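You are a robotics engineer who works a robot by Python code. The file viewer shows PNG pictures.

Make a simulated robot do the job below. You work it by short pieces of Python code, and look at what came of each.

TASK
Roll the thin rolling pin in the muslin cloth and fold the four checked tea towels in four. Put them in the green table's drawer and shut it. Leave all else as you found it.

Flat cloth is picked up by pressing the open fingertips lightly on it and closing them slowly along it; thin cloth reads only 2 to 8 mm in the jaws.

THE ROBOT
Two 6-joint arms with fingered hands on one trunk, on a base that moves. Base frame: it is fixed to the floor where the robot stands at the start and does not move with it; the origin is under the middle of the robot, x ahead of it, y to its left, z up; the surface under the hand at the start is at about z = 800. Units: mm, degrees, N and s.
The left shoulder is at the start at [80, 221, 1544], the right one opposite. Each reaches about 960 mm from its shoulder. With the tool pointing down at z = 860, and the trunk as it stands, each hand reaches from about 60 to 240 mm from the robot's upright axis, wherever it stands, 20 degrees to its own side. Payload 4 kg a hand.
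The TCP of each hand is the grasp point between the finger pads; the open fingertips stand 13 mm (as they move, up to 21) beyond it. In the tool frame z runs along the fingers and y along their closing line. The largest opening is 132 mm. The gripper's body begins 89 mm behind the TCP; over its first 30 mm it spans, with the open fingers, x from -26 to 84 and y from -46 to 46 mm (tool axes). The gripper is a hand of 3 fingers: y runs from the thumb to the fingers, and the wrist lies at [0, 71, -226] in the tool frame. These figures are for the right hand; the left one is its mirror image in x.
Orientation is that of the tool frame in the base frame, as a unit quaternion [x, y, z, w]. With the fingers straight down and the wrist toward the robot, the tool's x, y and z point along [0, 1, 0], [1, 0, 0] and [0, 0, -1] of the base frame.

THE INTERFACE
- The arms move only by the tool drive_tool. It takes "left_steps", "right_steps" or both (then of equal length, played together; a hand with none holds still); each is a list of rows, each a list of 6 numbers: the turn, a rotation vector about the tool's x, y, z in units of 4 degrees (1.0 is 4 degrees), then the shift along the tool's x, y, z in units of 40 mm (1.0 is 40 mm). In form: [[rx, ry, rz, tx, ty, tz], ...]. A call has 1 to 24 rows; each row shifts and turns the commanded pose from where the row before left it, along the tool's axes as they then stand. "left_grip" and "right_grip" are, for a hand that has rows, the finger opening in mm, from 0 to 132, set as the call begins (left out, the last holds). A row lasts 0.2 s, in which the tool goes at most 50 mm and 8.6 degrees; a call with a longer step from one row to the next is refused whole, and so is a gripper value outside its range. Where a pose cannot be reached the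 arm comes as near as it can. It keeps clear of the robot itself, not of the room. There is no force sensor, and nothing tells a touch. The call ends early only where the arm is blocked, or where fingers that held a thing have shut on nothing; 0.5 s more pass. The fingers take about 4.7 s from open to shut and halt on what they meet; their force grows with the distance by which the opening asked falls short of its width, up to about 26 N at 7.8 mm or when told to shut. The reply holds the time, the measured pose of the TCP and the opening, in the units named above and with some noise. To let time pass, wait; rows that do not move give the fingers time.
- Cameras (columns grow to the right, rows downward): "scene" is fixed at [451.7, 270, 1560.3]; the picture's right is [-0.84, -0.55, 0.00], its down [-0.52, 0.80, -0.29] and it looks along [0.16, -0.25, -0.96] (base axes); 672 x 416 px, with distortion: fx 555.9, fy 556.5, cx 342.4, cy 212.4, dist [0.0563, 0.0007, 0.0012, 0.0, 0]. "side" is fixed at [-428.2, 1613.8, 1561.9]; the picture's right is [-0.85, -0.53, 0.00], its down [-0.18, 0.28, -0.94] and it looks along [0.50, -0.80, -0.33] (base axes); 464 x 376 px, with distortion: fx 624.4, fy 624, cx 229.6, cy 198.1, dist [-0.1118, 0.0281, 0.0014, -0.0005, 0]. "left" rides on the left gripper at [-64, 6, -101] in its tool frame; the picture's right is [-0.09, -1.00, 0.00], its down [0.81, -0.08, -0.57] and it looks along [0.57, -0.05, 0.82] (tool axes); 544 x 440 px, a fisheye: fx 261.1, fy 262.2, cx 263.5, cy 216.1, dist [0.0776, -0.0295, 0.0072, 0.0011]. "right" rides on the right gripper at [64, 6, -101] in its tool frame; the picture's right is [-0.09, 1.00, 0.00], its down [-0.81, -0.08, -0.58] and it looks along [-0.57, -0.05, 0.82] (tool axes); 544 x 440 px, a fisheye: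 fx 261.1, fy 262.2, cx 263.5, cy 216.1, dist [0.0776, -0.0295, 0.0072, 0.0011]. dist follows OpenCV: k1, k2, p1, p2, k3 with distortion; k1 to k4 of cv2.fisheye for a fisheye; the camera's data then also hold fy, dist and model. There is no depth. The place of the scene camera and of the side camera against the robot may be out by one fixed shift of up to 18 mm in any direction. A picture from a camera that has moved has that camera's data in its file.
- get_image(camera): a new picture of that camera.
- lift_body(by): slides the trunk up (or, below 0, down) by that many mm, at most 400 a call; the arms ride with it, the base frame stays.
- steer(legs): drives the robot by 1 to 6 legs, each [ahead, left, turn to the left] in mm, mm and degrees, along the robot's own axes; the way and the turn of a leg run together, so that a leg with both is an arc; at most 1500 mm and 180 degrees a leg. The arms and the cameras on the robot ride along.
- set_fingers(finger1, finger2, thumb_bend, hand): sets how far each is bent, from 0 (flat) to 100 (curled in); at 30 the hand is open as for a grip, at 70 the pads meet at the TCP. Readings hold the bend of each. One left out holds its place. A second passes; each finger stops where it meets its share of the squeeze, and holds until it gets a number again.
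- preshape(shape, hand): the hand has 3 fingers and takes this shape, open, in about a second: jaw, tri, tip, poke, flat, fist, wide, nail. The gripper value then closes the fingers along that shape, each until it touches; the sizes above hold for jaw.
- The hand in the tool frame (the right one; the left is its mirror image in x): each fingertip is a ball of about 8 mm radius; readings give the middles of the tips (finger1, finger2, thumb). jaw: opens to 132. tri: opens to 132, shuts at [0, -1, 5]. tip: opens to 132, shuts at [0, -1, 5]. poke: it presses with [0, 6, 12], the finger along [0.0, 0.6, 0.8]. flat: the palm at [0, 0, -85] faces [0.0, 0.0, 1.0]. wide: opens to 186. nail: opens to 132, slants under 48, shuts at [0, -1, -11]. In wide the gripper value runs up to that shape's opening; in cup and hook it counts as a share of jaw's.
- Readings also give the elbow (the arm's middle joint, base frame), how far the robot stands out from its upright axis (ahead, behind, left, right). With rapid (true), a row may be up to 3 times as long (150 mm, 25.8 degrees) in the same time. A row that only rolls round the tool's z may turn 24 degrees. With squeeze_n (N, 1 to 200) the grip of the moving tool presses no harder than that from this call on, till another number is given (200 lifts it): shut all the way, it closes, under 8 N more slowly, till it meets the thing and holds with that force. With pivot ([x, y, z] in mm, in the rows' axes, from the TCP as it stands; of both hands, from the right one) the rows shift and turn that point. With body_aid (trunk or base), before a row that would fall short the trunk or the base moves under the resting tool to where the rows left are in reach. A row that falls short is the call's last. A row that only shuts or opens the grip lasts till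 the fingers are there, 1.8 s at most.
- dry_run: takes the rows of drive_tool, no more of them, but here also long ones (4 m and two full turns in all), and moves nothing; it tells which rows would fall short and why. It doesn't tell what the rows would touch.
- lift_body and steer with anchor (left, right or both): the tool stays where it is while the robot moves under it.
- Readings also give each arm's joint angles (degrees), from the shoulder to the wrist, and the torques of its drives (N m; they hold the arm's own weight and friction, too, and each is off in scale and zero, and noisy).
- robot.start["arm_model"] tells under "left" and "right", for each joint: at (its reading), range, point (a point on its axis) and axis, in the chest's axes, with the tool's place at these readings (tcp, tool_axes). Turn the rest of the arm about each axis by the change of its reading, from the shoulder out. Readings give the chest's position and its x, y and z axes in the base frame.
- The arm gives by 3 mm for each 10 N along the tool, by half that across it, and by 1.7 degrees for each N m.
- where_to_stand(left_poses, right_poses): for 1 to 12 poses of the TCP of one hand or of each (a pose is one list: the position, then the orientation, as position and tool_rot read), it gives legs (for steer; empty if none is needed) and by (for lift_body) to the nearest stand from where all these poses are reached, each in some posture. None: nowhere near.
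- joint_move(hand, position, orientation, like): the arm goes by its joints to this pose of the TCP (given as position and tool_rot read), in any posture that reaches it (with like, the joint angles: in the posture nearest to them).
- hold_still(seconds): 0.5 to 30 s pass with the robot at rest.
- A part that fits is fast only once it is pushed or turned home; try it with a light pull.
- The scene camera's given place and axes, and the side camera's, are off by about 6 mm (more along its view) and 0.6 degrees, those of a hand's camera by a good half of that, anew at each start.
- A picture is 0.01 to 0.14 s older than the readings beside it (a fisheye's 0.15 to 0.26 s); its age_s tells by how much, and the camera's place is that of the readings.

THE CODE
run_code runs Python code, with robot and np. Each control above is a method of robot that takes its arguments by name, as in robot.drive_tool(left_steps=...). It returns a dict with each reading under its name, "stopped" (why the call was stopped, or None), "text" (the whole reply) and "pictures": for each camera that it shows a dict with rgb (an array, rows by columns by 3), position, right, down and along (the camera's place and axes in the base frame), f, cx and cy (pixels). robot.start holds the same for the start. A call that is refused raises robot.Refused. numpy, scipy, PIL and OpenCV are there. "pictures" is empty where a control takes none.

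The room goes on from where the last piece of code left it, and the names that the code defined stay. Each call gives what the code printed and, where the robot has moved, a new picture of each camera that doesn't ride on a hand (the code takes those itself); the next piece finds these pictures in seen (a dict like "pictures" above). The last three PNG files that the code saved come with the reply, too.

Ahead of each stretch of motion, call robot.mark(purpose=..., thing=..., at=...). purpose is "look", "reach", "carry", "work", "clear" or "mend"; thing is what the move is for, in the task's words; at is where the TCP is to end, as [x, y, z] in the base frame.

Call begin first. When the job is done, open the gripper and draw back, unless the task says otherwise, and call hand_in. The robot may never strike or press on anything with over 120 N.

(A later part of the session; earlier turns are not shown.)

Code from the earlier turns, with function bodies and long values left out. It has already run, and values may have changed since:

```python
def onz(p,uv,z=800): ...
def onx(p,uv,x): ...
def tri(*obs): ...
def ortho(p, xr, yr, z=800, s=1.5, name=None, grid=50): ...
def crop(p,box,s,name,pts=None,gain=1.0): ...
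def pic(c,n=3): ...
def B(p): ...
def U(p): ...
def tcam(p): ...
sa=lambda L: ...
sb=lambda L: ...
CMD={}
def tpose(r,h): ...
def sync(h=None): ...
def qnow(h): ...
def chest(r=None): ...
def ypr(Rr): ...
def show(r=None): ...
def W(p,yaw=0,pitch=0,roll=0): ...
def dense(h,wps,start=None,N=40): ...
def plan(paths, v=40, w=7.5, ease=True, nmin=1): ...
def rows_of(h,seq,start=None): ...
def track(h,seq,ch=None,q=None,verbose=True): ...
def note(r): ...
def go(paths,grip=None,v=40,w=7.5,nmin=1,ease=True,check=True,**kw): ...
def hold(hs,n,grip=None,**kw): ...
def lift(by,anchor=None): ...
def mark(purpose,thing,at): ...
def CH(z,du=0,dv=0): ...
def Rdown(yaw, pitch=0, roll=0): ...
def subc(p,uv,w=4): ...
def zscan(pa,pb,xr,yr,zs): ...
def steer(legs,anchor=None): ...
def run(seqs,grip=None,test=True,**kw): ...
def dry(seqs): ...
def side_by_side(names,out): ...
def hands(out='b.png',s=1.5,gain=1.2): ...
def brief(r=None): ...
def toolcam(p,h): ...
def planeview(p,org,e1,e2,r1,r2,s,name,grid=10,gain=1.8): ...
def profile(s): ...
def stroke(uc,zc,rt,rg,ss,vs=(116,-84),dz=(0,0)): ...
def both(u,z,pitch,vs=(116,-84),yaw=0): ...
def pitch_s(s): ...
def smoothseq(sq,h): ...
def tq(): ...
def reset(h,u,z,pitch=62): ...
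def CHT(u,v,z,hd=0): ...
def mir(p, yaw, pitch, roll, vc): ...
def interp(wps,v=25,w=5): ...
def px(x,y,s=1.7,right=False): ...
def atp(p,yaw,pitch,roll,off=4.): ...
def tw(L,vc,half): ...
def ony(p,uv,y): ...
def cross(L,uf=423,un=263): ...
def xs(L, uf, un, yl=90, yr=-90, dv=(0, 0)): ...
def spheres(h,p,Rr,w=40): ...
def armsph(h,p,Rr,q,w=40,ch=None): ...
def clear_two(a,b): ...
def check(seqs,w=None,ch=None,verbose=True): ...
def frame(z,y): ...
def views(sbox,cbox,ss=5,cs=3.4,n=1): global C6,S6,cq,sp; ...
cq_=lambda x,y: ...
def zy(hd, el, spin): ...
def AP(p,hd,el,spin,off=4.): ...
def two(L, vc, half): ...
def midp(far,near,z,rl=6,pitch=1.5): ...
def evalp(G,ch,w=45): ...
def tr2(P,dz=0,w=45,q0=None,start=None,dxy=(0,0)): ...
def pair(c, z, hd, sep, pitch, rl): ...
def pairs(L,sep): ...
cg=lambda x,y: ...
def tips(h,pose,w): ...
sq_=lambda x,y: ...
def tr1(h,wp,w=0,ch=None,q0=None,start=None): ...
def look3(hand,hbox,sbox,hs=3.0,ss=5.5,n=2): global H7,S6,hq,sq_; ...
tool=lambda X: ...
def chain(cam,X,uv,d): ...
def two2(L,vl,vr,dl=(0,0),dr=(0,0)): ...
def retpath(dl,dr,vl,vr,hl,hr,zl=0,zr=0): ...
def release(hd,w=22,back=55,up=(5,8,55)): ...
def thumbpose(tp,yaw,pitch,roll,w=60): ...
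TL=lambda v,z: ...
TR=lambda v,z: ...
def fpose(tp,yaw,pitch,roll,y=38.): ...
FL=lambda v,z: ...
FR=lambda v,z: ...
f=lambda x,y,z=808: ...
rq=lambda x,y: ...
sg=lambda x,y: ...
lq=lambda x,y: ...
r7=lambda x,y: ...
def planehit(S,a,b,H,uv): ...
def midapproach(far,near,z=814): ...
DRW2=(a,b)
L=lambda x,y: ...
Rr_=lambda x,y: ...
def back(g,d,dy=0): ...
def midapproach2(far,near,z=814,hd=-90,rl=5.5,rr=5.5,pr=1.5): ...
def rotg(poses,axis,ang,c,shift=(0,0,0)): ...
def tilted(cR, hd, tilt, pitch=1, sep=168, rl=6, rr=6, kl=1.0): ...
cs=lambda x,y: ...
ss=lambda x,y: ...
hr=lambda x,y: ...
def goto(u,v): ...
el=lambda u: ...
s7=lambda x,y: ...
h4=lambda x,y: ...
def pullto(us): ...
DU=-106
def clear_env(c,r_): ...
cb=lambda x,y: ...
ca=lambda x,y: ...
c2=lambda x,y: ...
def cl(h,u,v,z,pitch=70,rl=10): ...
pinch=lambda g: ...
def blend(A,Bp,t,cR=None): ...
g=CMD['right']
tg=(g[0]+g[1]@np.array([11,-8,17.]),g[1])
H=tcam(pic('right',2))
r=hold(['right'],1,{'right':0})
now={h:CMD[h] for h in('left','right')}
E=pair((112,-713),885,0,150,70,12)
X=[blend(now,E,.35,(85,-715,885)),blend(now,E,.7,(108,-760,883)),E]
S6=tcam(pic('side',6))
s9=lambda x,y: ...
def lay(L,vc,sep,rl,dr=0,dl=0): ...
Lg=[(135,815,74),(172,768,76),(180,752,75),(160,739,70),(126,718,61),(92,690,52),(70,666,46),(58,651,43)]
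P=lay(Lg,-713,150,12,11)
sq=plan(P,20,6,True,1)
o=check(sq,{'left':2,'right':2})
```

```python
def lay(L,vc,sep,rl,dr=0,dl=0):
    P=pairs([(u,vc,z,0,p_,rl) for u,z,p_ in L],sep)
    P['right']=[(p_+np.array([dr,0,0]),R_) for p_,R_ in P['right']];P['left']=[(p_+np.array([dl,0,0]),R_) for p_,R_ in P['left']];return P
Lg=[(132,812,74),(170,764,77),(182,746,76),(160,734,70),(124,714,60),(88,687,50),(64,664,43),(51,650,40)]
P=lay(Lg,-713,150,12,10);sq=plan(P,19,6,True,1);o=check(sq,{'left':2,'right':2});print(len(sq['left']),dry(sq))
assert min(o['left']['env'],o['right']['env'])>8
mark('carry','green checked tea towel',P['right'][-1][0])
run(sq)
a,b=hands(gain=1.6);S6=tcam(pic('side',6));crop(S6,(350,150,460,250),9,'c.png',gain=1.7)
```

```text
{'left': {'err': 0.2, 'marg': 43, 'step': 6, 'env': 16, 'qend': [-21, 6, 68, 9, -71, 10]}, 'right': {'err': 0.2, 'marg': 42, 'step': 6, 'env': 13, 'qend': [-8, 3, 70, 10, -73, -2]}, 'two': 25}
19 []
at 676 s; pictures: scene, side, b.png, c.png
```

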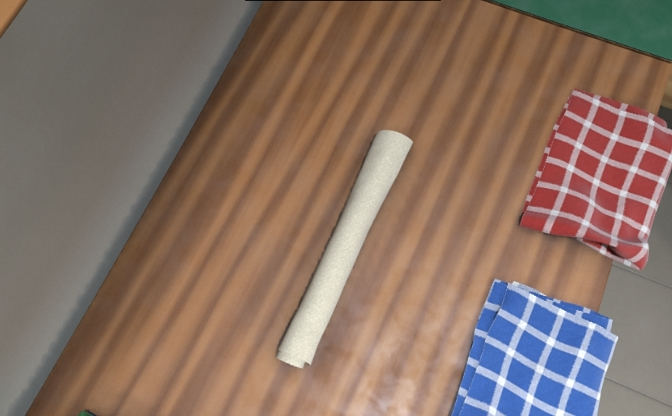

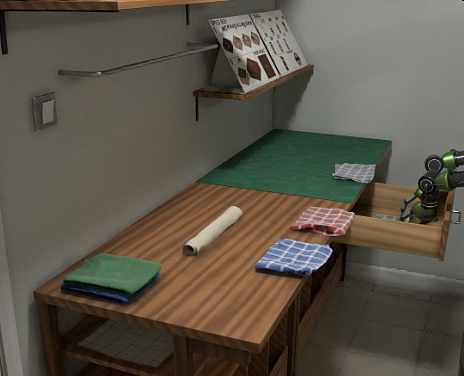

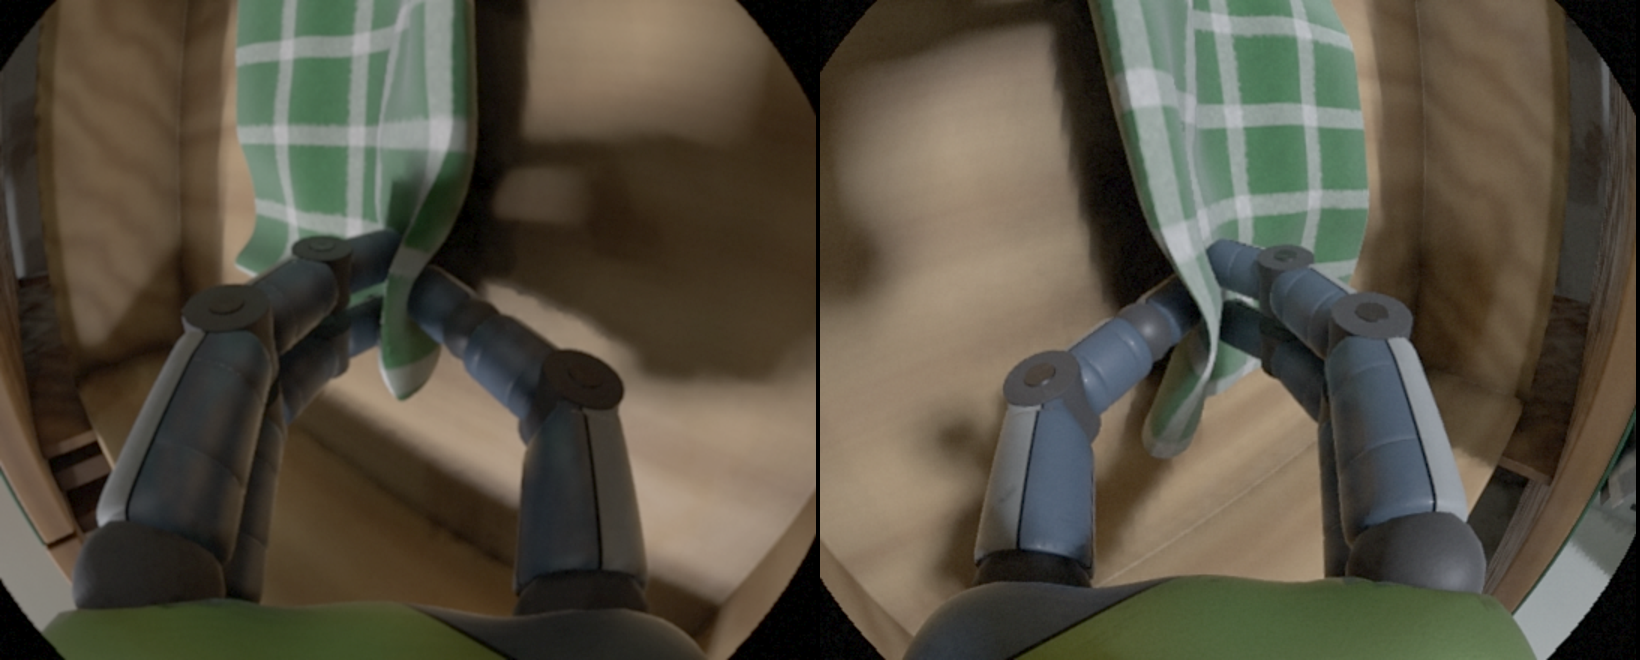

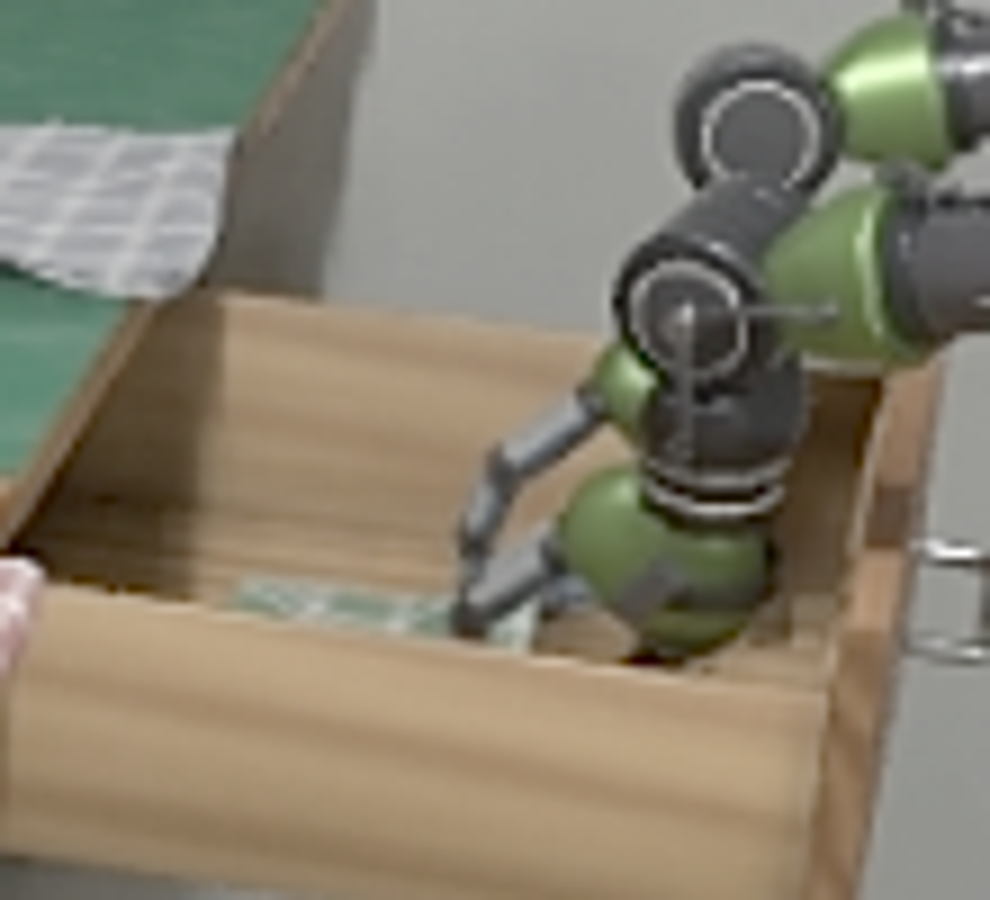

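```python
mark('clear','green checked tea towel',(25,-788,730))
hold(['left','right'],1,{'left':30,'right':30})
P=lay([(36,651,36),(21,653,30),(15,676,31),(22,735,41),(45,790,50)],-713,150,12,8)
sq=plan(P,20,6,True,1);o=check(sq,{'left':30,'right':30});print([round(float(clear_env(*[x[3:] for x in spheres('right',*g,30)]))) for g in sq['right']])
run(sq)
a,b=hands(gain=1.5)
ortho(a,(-20,260),(-880,-560),630,2.6,'l.png');ortho(b,(-20,260),(-880,-560),630,2.6,'r.png');side_by_side(['l.png','r.png'],'a.png')
```

```text
{'left': {'err': 0.2, 'marg': 29, 'step': 6, 'env': 8, 'qend': [-24, -5, 100, 5, -83, 15]}, 'right': {'err': 0.2, 'marg': 26, 'step': 7, 'env': 8, 'qend': [-10, -7, 103, 7, -85, 1]}, 'two': 26}
[17, 22, 31, 28, 26, 29, 35, 45, 58, 67, 73]
at 681 s; pictures: scene, side, b.png, a.png
```

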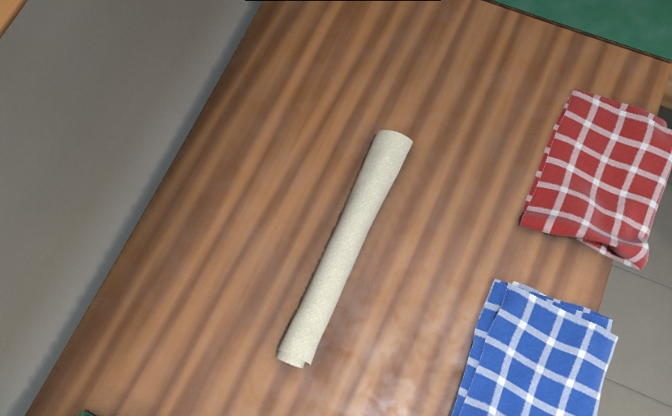

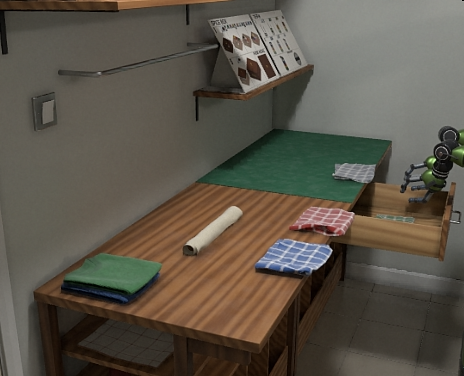

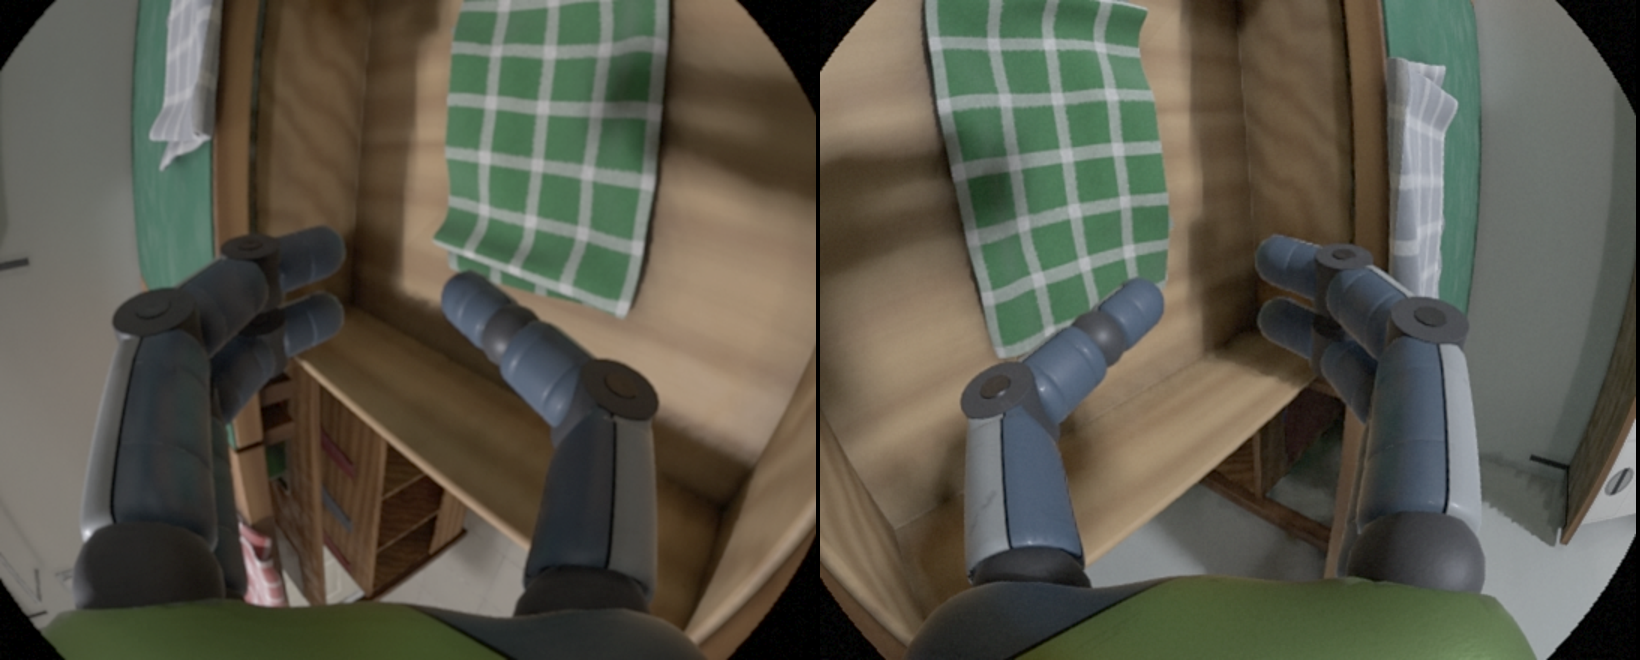

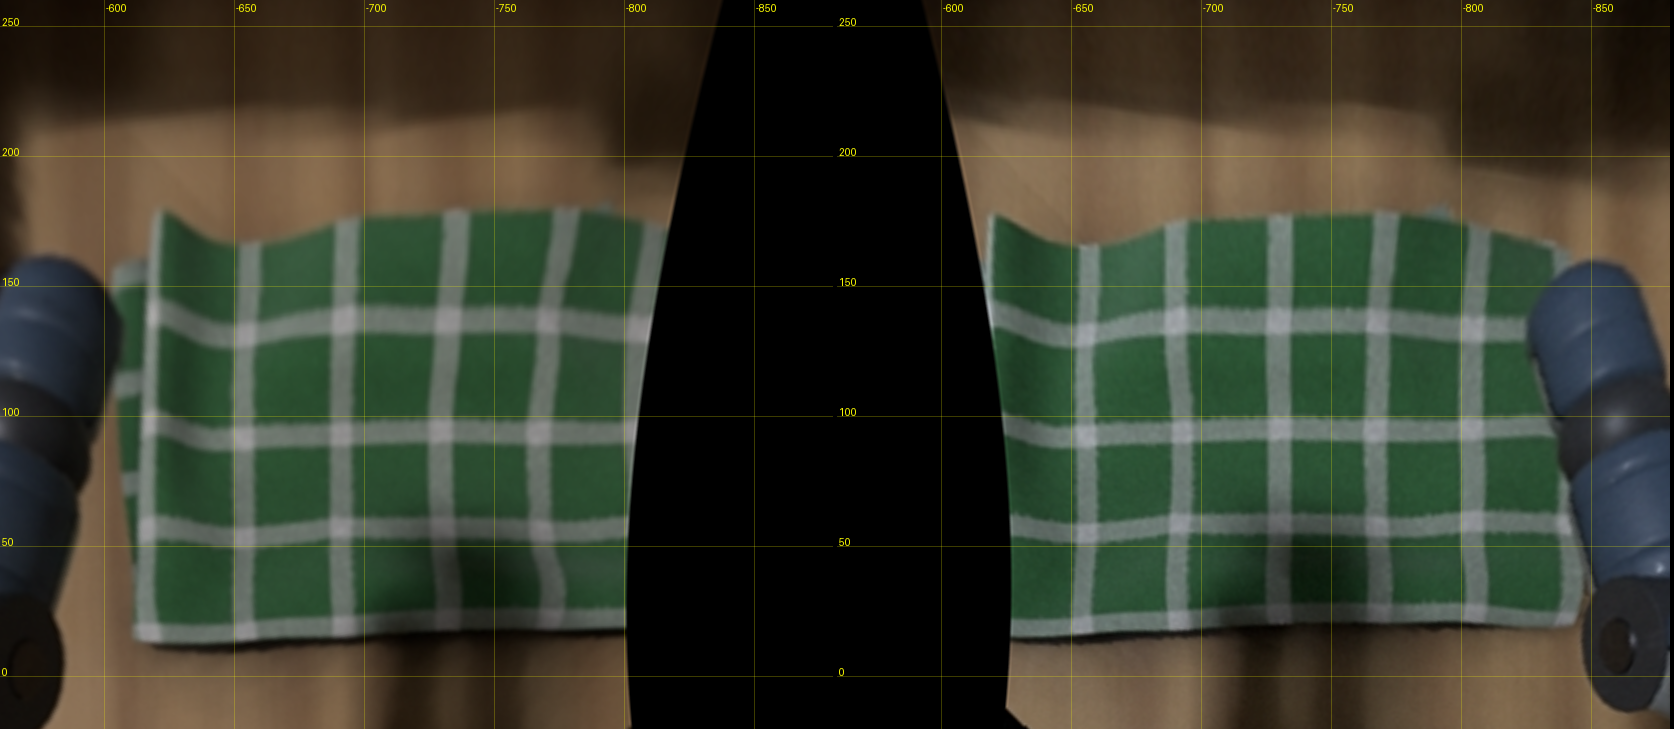

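```python
GR0=(a,b)
pre=pair((150,-803),832,0,165,70,10)
sq=plan({h:[pre[h]] for h in pre},32,7,True,1);check(sq,{'left':48,'right':48})
mark('reach','grey checked tea towel',pre['right'][0])
run(sq,{'left':48,'right':48})
a,b=hands(gain=1.4)
a=tcam(pic('left',4));b=tcam(pic('right',4))
crop(b,(220,40,330,250),5.5,'r.png',gain=2.2);crop(a,(200,40,310,250),5.5,'l.png',gain=2.2);side_by_side(['l.png','r.png'],'a.png')
crop(DRW2[1],(190,40,320,230),6,'r.png',gain=1.8);crop(DRW2[0],(200,20,340,210),6,'l.png',gain=1.8);side_by_side(['l.png','r.png'],'c.png')
```

```text
{'left': {'err': 0.0, 'marg': 34, 'step': 5, 'env': 69, 'qend': [-32, 8, 83, -10, -62, 26]}, 'right': {'err': 0.0, 'marg': 32, 'step': 4, 'env': 51, 'qend': [5, -2, 95, 11, -65, -16]}, 'two': 27}
at 683 s; pictures: scene, side, b.png, a.png, c.png
```

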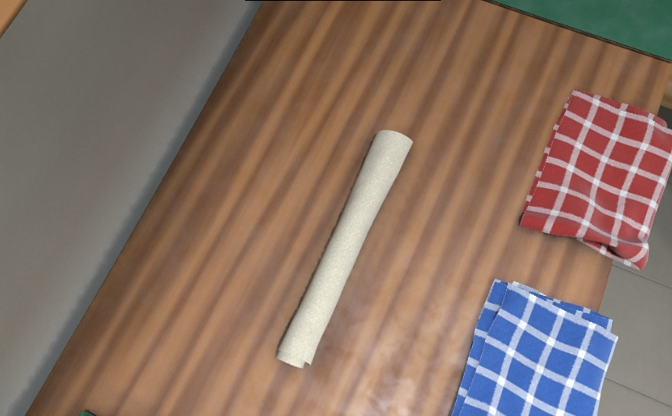

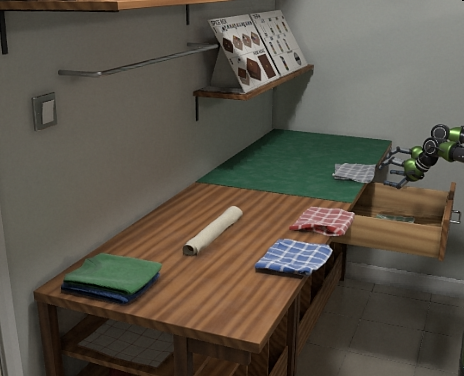

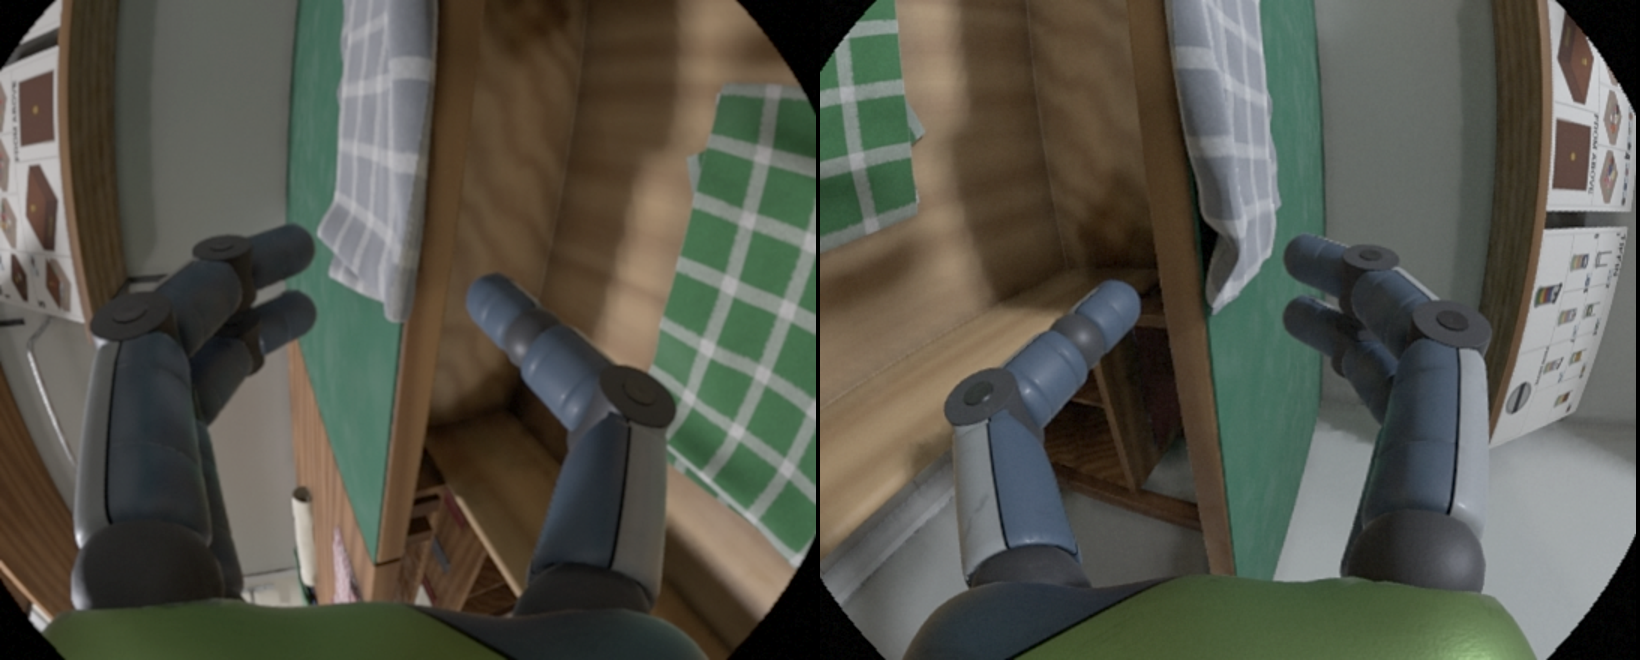

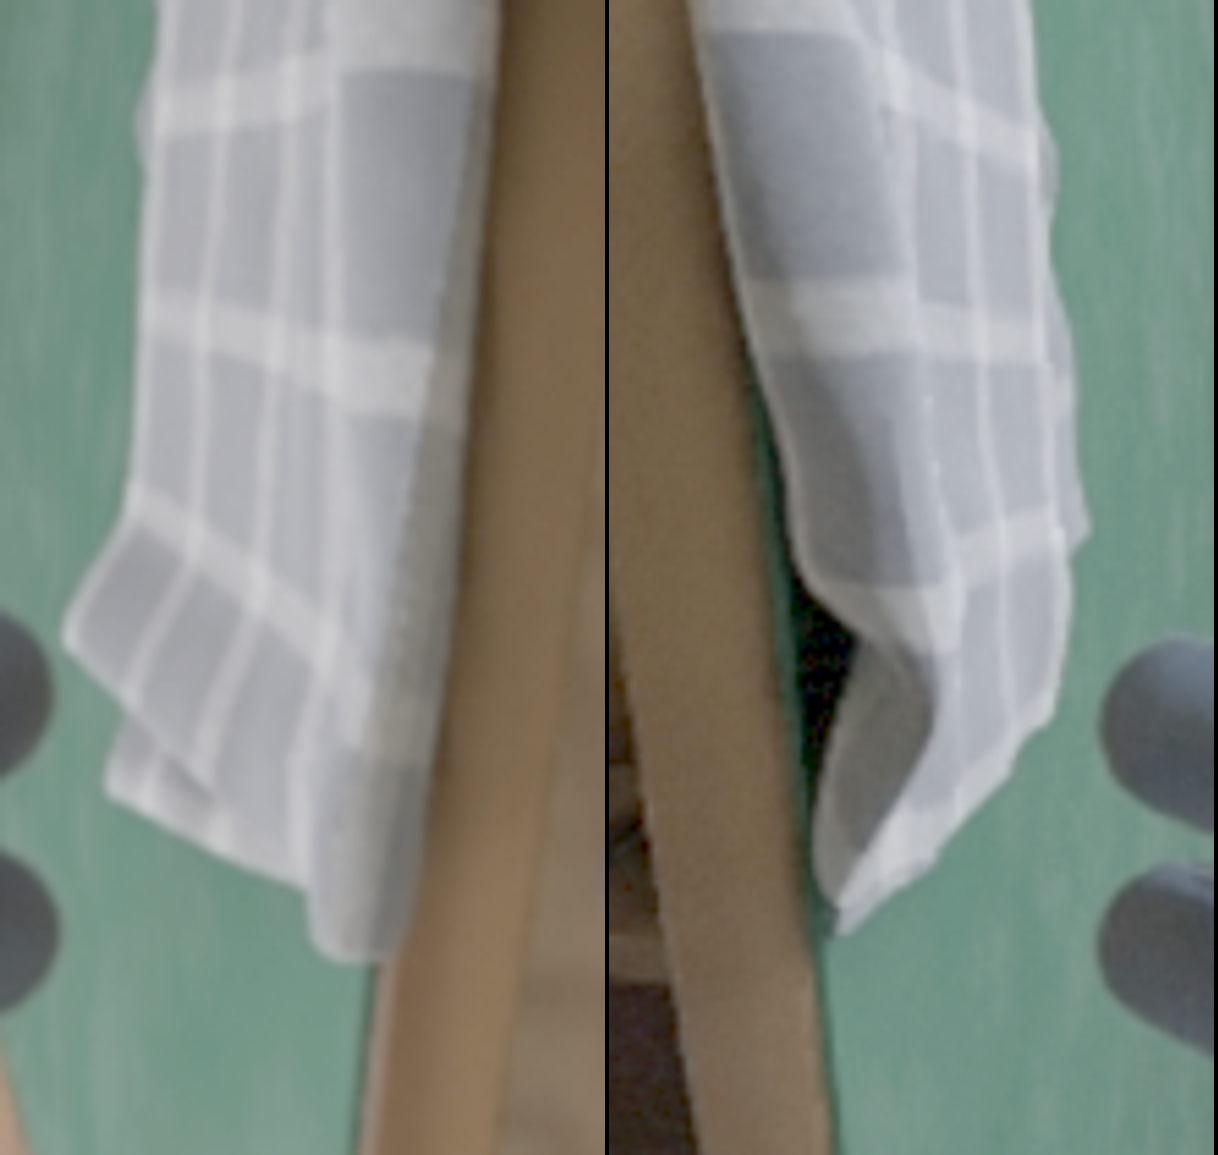

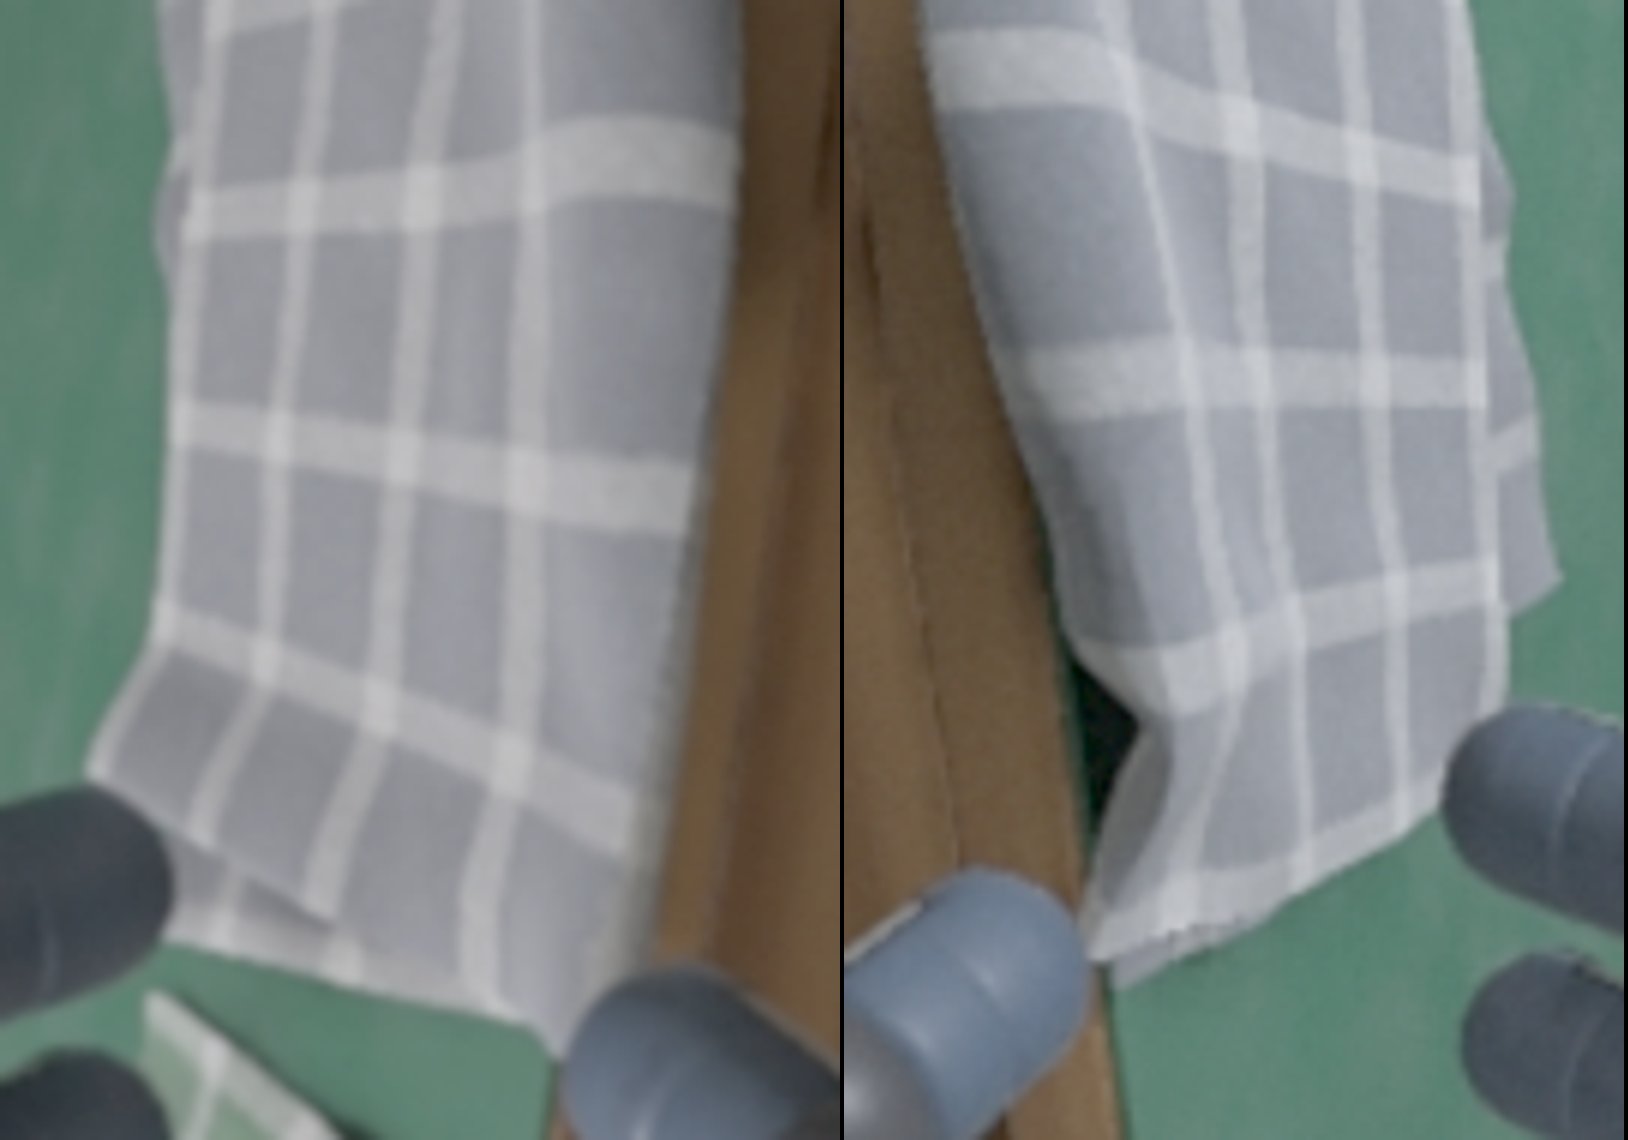

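```python
na=lambda x,y:(200+x/5.5-.5,40+y/5.5-.5);nb=lambda x,y:(220+(x-609)/5.5-.5,40+y/5.5-.5)
oa=lambda x,y:(200+x/6-.5,20+y/6-.5);ob=lambda x,y:(190+(x-844)/6-.5,40+y/6-.5)
A2,B2=DRW2
print('L stripe/nose',tri((a,na(372,725)),(A2,oa(630,825))),tri((a,na(435,385)),(A2,oa(692,497))))
print('L top crossing',tri((a,na(325,660)),(A2,oa(512,765))),tri((a,na(335,372)),(A2,oa(525,480))))
print('R arch',tri((b,nb(950,610)),(B2,ob(1235,660))),tri((b,nb(812,585)),(B2,ob(1075,645))),tri((b,nb(860,640)),(B2,ob(1140,712))))
print('R corner',tri((b,nb(838,908)),(B2,ob(1090,957))),'next stripe',tri((b,nb(750,315)),(B2,ob(1015,380))),tri((b,nb(918,318)),(B2,ob(1188,378))))
for z in(799,801):print('edge',z,onz(a,na(368,1050),z),onz(A2,oa(552,1110),z),onz(b,nb(790,700),z),onz(B2,ob(1075,750),z))
print('left underside',onx(a,na(440,725),200),onx(a,na(468,400),195))
```

```text
L stripe/nose (array([ 193.4, -724.4,  811.7]), [0.9, 0.9]) (array([ 196. , -763.7,  806.8]), [0.8, 0.8])
L top crossing (array([ 226.6, -724.5,  805.6]), [1.1, 1.1]) (array([ 230.4, -763.4,  806.2]), [0.9, 0.9])
R arch (array([ 230.7, -881. ,  816. ]), [0.6, 0.6]) (array([ 211.8, -874.3,  803.8]), [0.2, 0.2]) (array([ 221.2, -884.6,  806. ]), [1.1, 1.1])
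R corner (array([ 202.1, -914.5,  807. ]), [0.1, 0.1]) next stripe (array([ 212.4, -839.6,  798.9]), [0.1, 0.1]) (array([ 226.3, -841.9,  816.1]), [0.1, 0.1])
edge 799 [[ 212.6 -668.9  799. ]] [[ 216.  -677.2  799. ]] [[ 211.8 -889.3  799. ]] [[ 214.7 -889.7  799. ]]
edge 801 [[ 208.1 -671.5  801. ]] [[ 213.6 -678.4  801. ]] [[ 207.4 -888.1  801. ]] [[ 212.3 -889.   801. ]]
left underside [[ 200.  -721.5  799.5]] [[ 195.  -761.6  802.9]]
at 683 s; pictures: none, as the robot has not moved
```

```python
P={'left':[cl('left',180,-722,816,74),cl('left',205,-722,815,76),cl('left',211,-722,819,76)],'right':[cl('right',165,-878,834,68),cl('right',180,-875,836,66),cl('right',190,-873,837,66)]}
def clear_env(c,r_):
    def box(lo,hi):
        d=np.linalg.norm(np.maximum(0,np.maximum(np.array(lo)-c,c-np.array(hi))),axis=1);return (d-r_).min()
    return min(box((213,-1440,770),(845,-447,800)),box((222,-447,600),(845,545,802)),box((222,-497,0),(845,-447,802)),box((845,-2000,0),(1000,2000,2500)),box((560,-450,1480),(845,520,1520)),box((735,-420,1320),(845,350,1340)),box((640,-1440,1100),(845,-470,1440)),
      box((DU-18,-945,608),(DU,-498,766)),box((DU,-519,612),(DU+410,-511,738)),box((DU,-931,612),(DU+410,-923,738)),box((DU,-931,612),(DU+410,-511,620)),box((DU+410,-931,612),(DU+418,-511,738)))
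sq=plan(P,14,7,True,1);check(sq,{'left':48,'right':48});print(tips('left',P['left'][-1],48))
mark('reach','grey checked tea towel',P['left'][-1][0])
run(sq);H=tcam(pic('left',2));crop(H,(160,60,400,330),3.4,'a.png',gain=1.8)
mark('work','grey checked tea towel',(196,-722,858))
r=hold(['left'],1,{'left':0});print(r['left_width'])
a,b=hands(gain=1.4)
```

```text
{'left': {'err': 0.3, 'marg': 54, 'step': 4, 'env': 2, 'qend': [-29, 16, 67, -13, -49, 26]}, 'right': {'err': 0.1, 'marg': 45, 'step': 1, 'env': 29, 'qend': [3, 5, 90, 9, -70, -12]}, 'two': 29}
[[ 222. -710.  849.]
 [ 218. -734.  850.]
 [ 203. -722.  788.]
 [ 177. -718.  781.]
 [ 150. -713.  774.]]
2.7
at 688 s; pictures: scene, side, a.png, b.png
```

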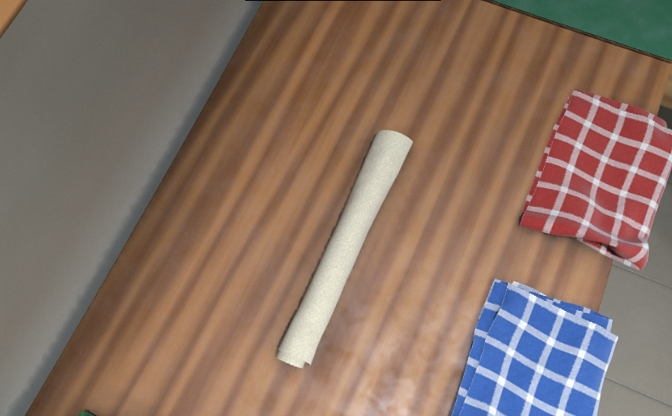

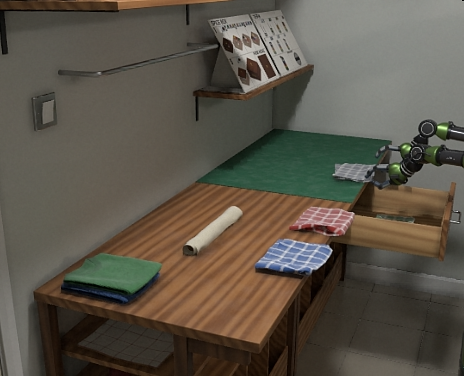

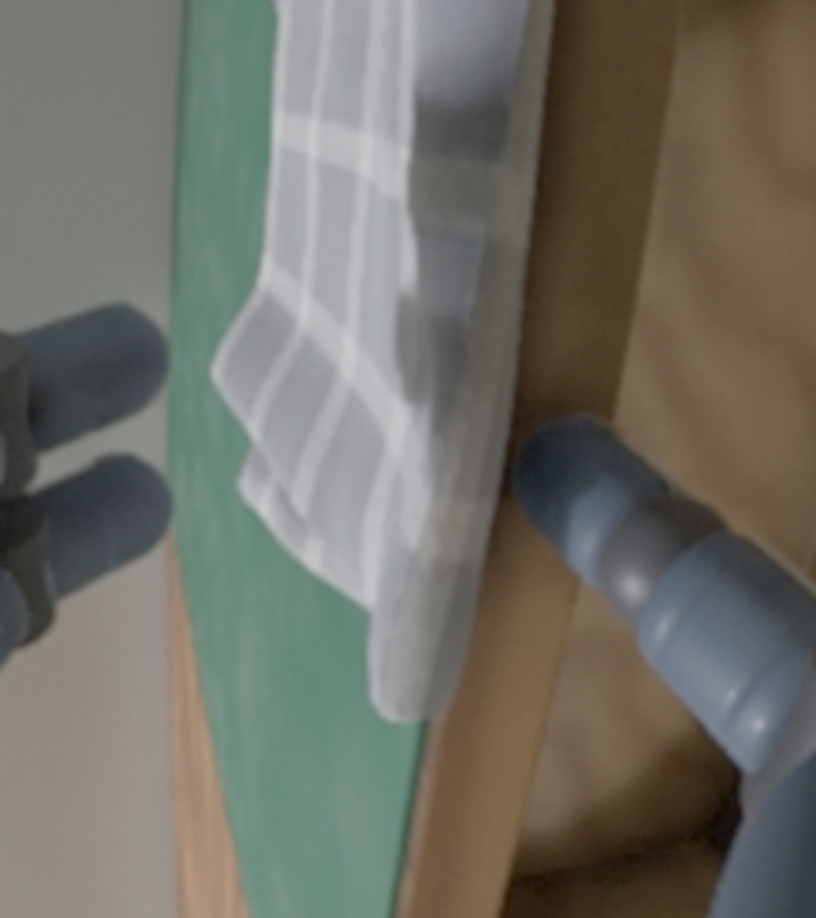

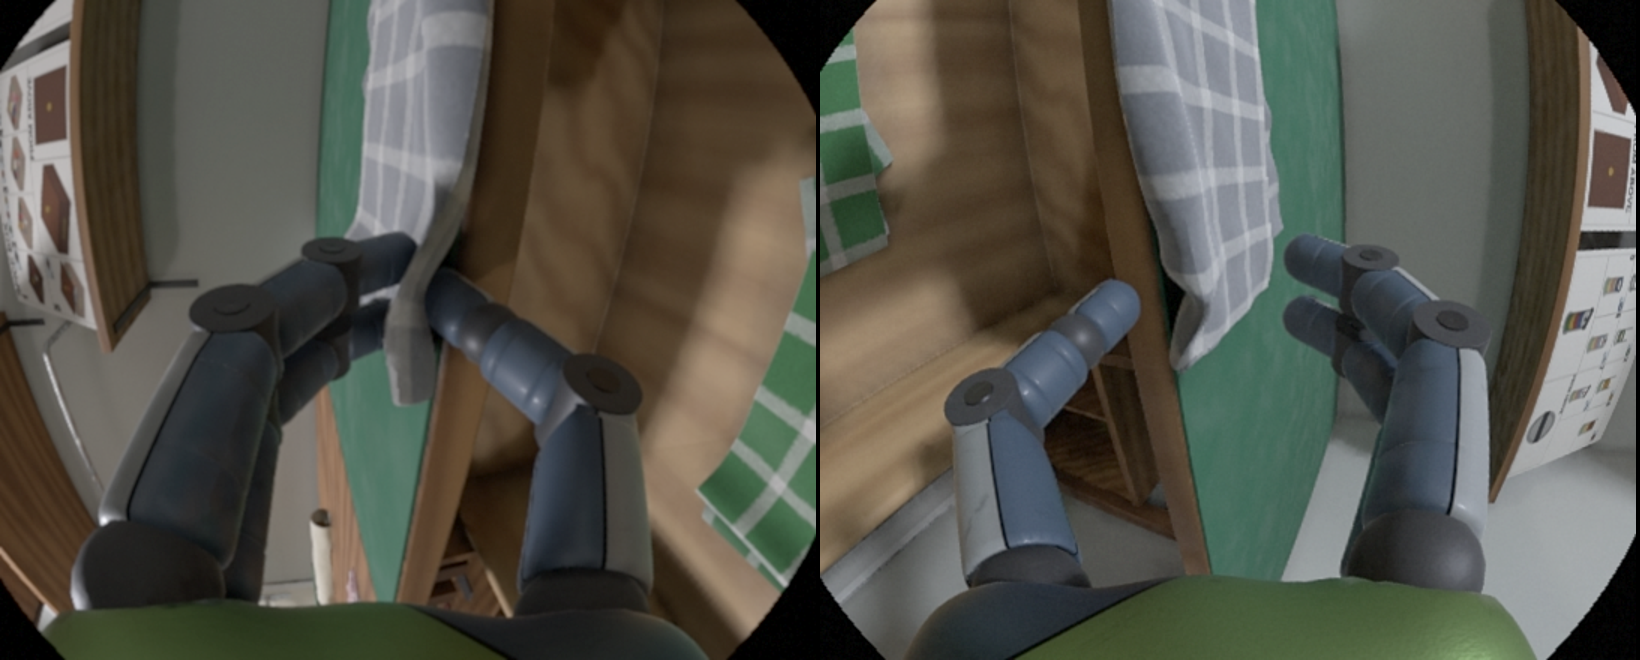

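```python
g=cl('left',207,-724,884,70)
sq=plan({'left':[g]},20,7,True,1);check(sq,{'left':3,'right':48});run(sq)
a,b=hands(gain=1.4);S6=tcam(pic('side',6));crop(S6,(315,125,405,200),11,'c.png',gain=1.6)
```

```text
{'left': {'err': 0.2, 'marg': 47, 'step': 5, 'env': 12, 'qend': [-29, 16, 82, -7, -68, 21]}, 'two': 19}
at 690 s; pictures: scene, side, b.png, c.png
```

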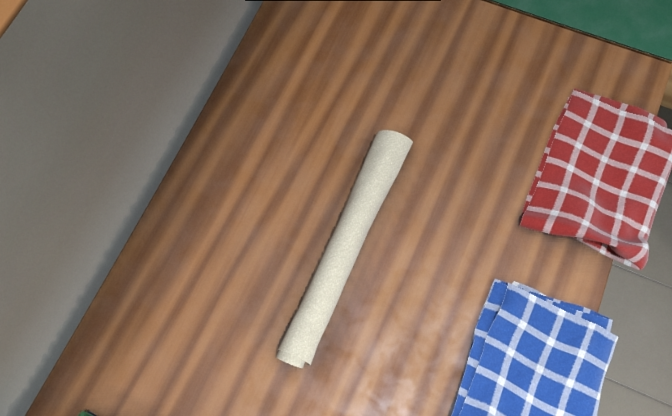

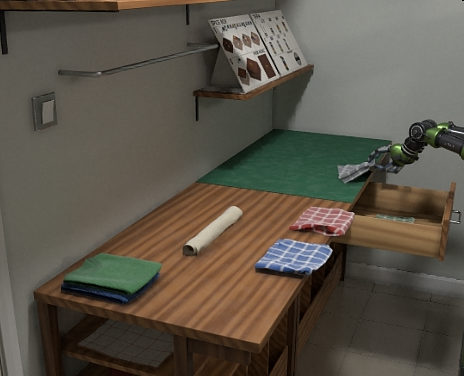

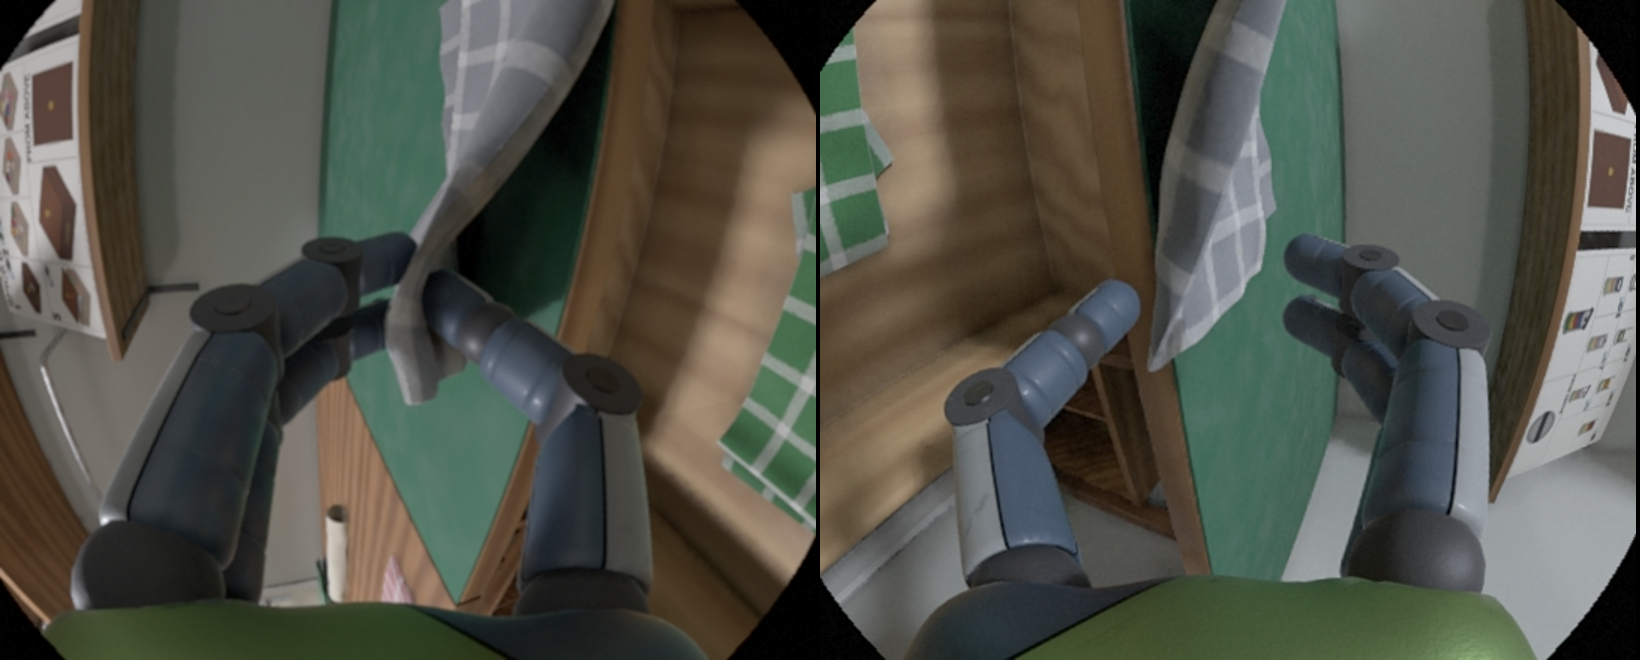

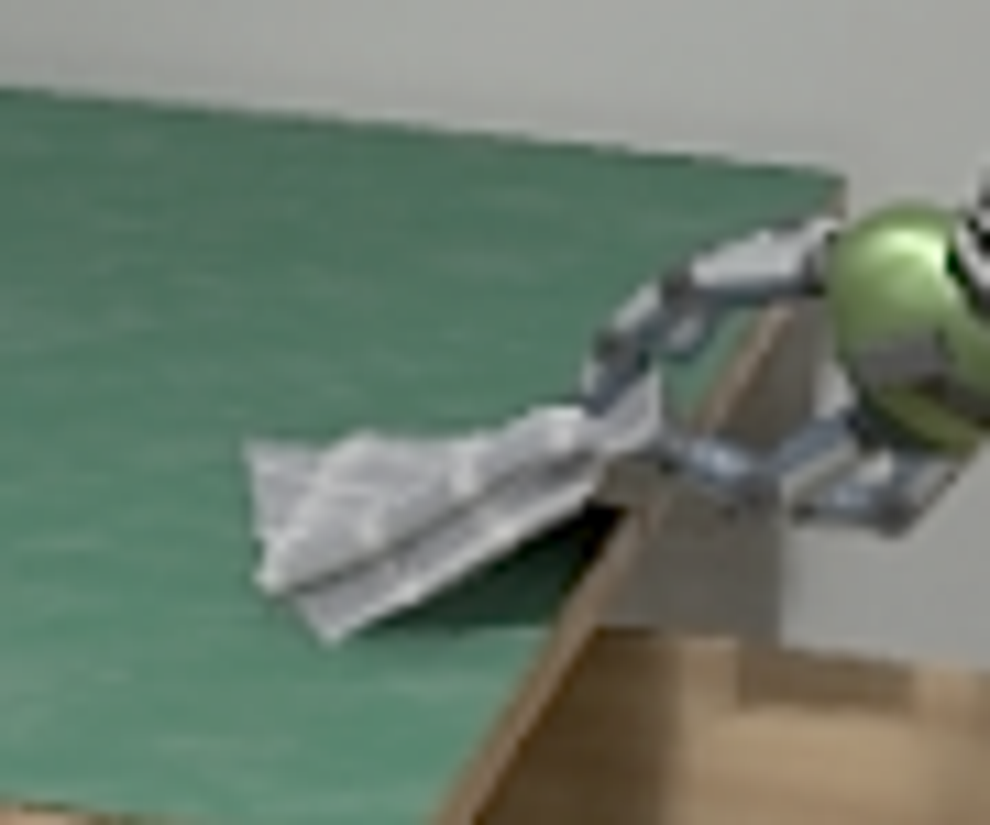

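```python
print('R corner',onz(b,Rr_(1153,372),800),onz(b,Rr_(1153,372),806))
print('stripe',tri((b,Rr_(1175,152)),(a,L(597,15))), tri((b,Rr_(1243,42)),(a,L(556,72))))
for pt in((1157,300),(1158,240),(1163,190),(1172,150),(1225,30)):print(pt,onx(b,Rr_(*pt),197),onx(b,Rr_(*pt),205))
b=tcam(pic('right',4));crop(b,(190,0,330,260),4.4,'a.png',gain=2.2)
```

```text
R corner [[ 196.9 -913.6  800. ]] [[ 189.4 -908.   806. ]]
stripe (array([ 203.5, -829.6,  820.4]), [0.7, 0.7]) (array([ 190.3, -800.4,  850.3]), [1.4, 1.4])
(1157, 300) [[ 197.  -880.7  808.2]] [[ 205.  -884.4  802.3]]
(1158, 240) [[ 197.  -858.   812.6]] [[ 205. -860.  807.]]
(1163, 190) [[ 197.  -841.   817.3]] [[ 205.  -841.8  812.1]]
(1172, 150) [[ 197.  -828.4  822.5]] [[ 205.  -828.4  817.7]]
(1225, 30) [[ 197.  -795.   844.1]] [[ 205.  -792.6  840.8]]
at 690 s; pictures: a.png
```

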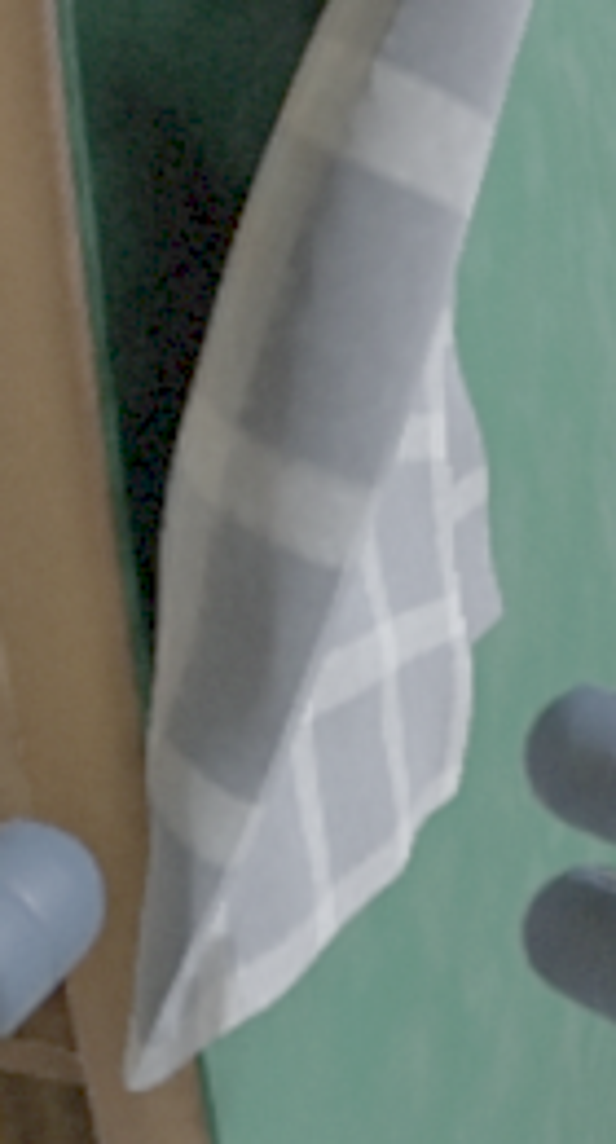

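```python
P={'left':[cl('left',195,-722,882,70),cl('left',183,-720,880,70),cl('left',174,-719,878,70)],'right':[cl('right',186,-870,818,72),cl('right',203,-868,813,75),cl('right',210,-867,816,76)]}
sq=plan(P,12,7,True,1);check(sq,{'left':3,'right':48})
mark('reach','grey checked tea towel',P['right'][-1][0])
run(sq);a,b=hands(gain=1.4)
print('R corner',b['position'])
```

```text
{'left': {'err': 0.1, 'marg': 46, 'step': 2, 'env': 68, 'qend': [-31, 11, 88, -8, -69, 23]}, 'right': {'err': 0.2, 'marg': 47, 'step': 6, 'env': 3, 'qend': [2, 5, 81, 11, -51, -15]}, 'two': 33}
R corner [  98.5 -823.6  850.2]
at 692 s; pictures: scene, side, b.png
```

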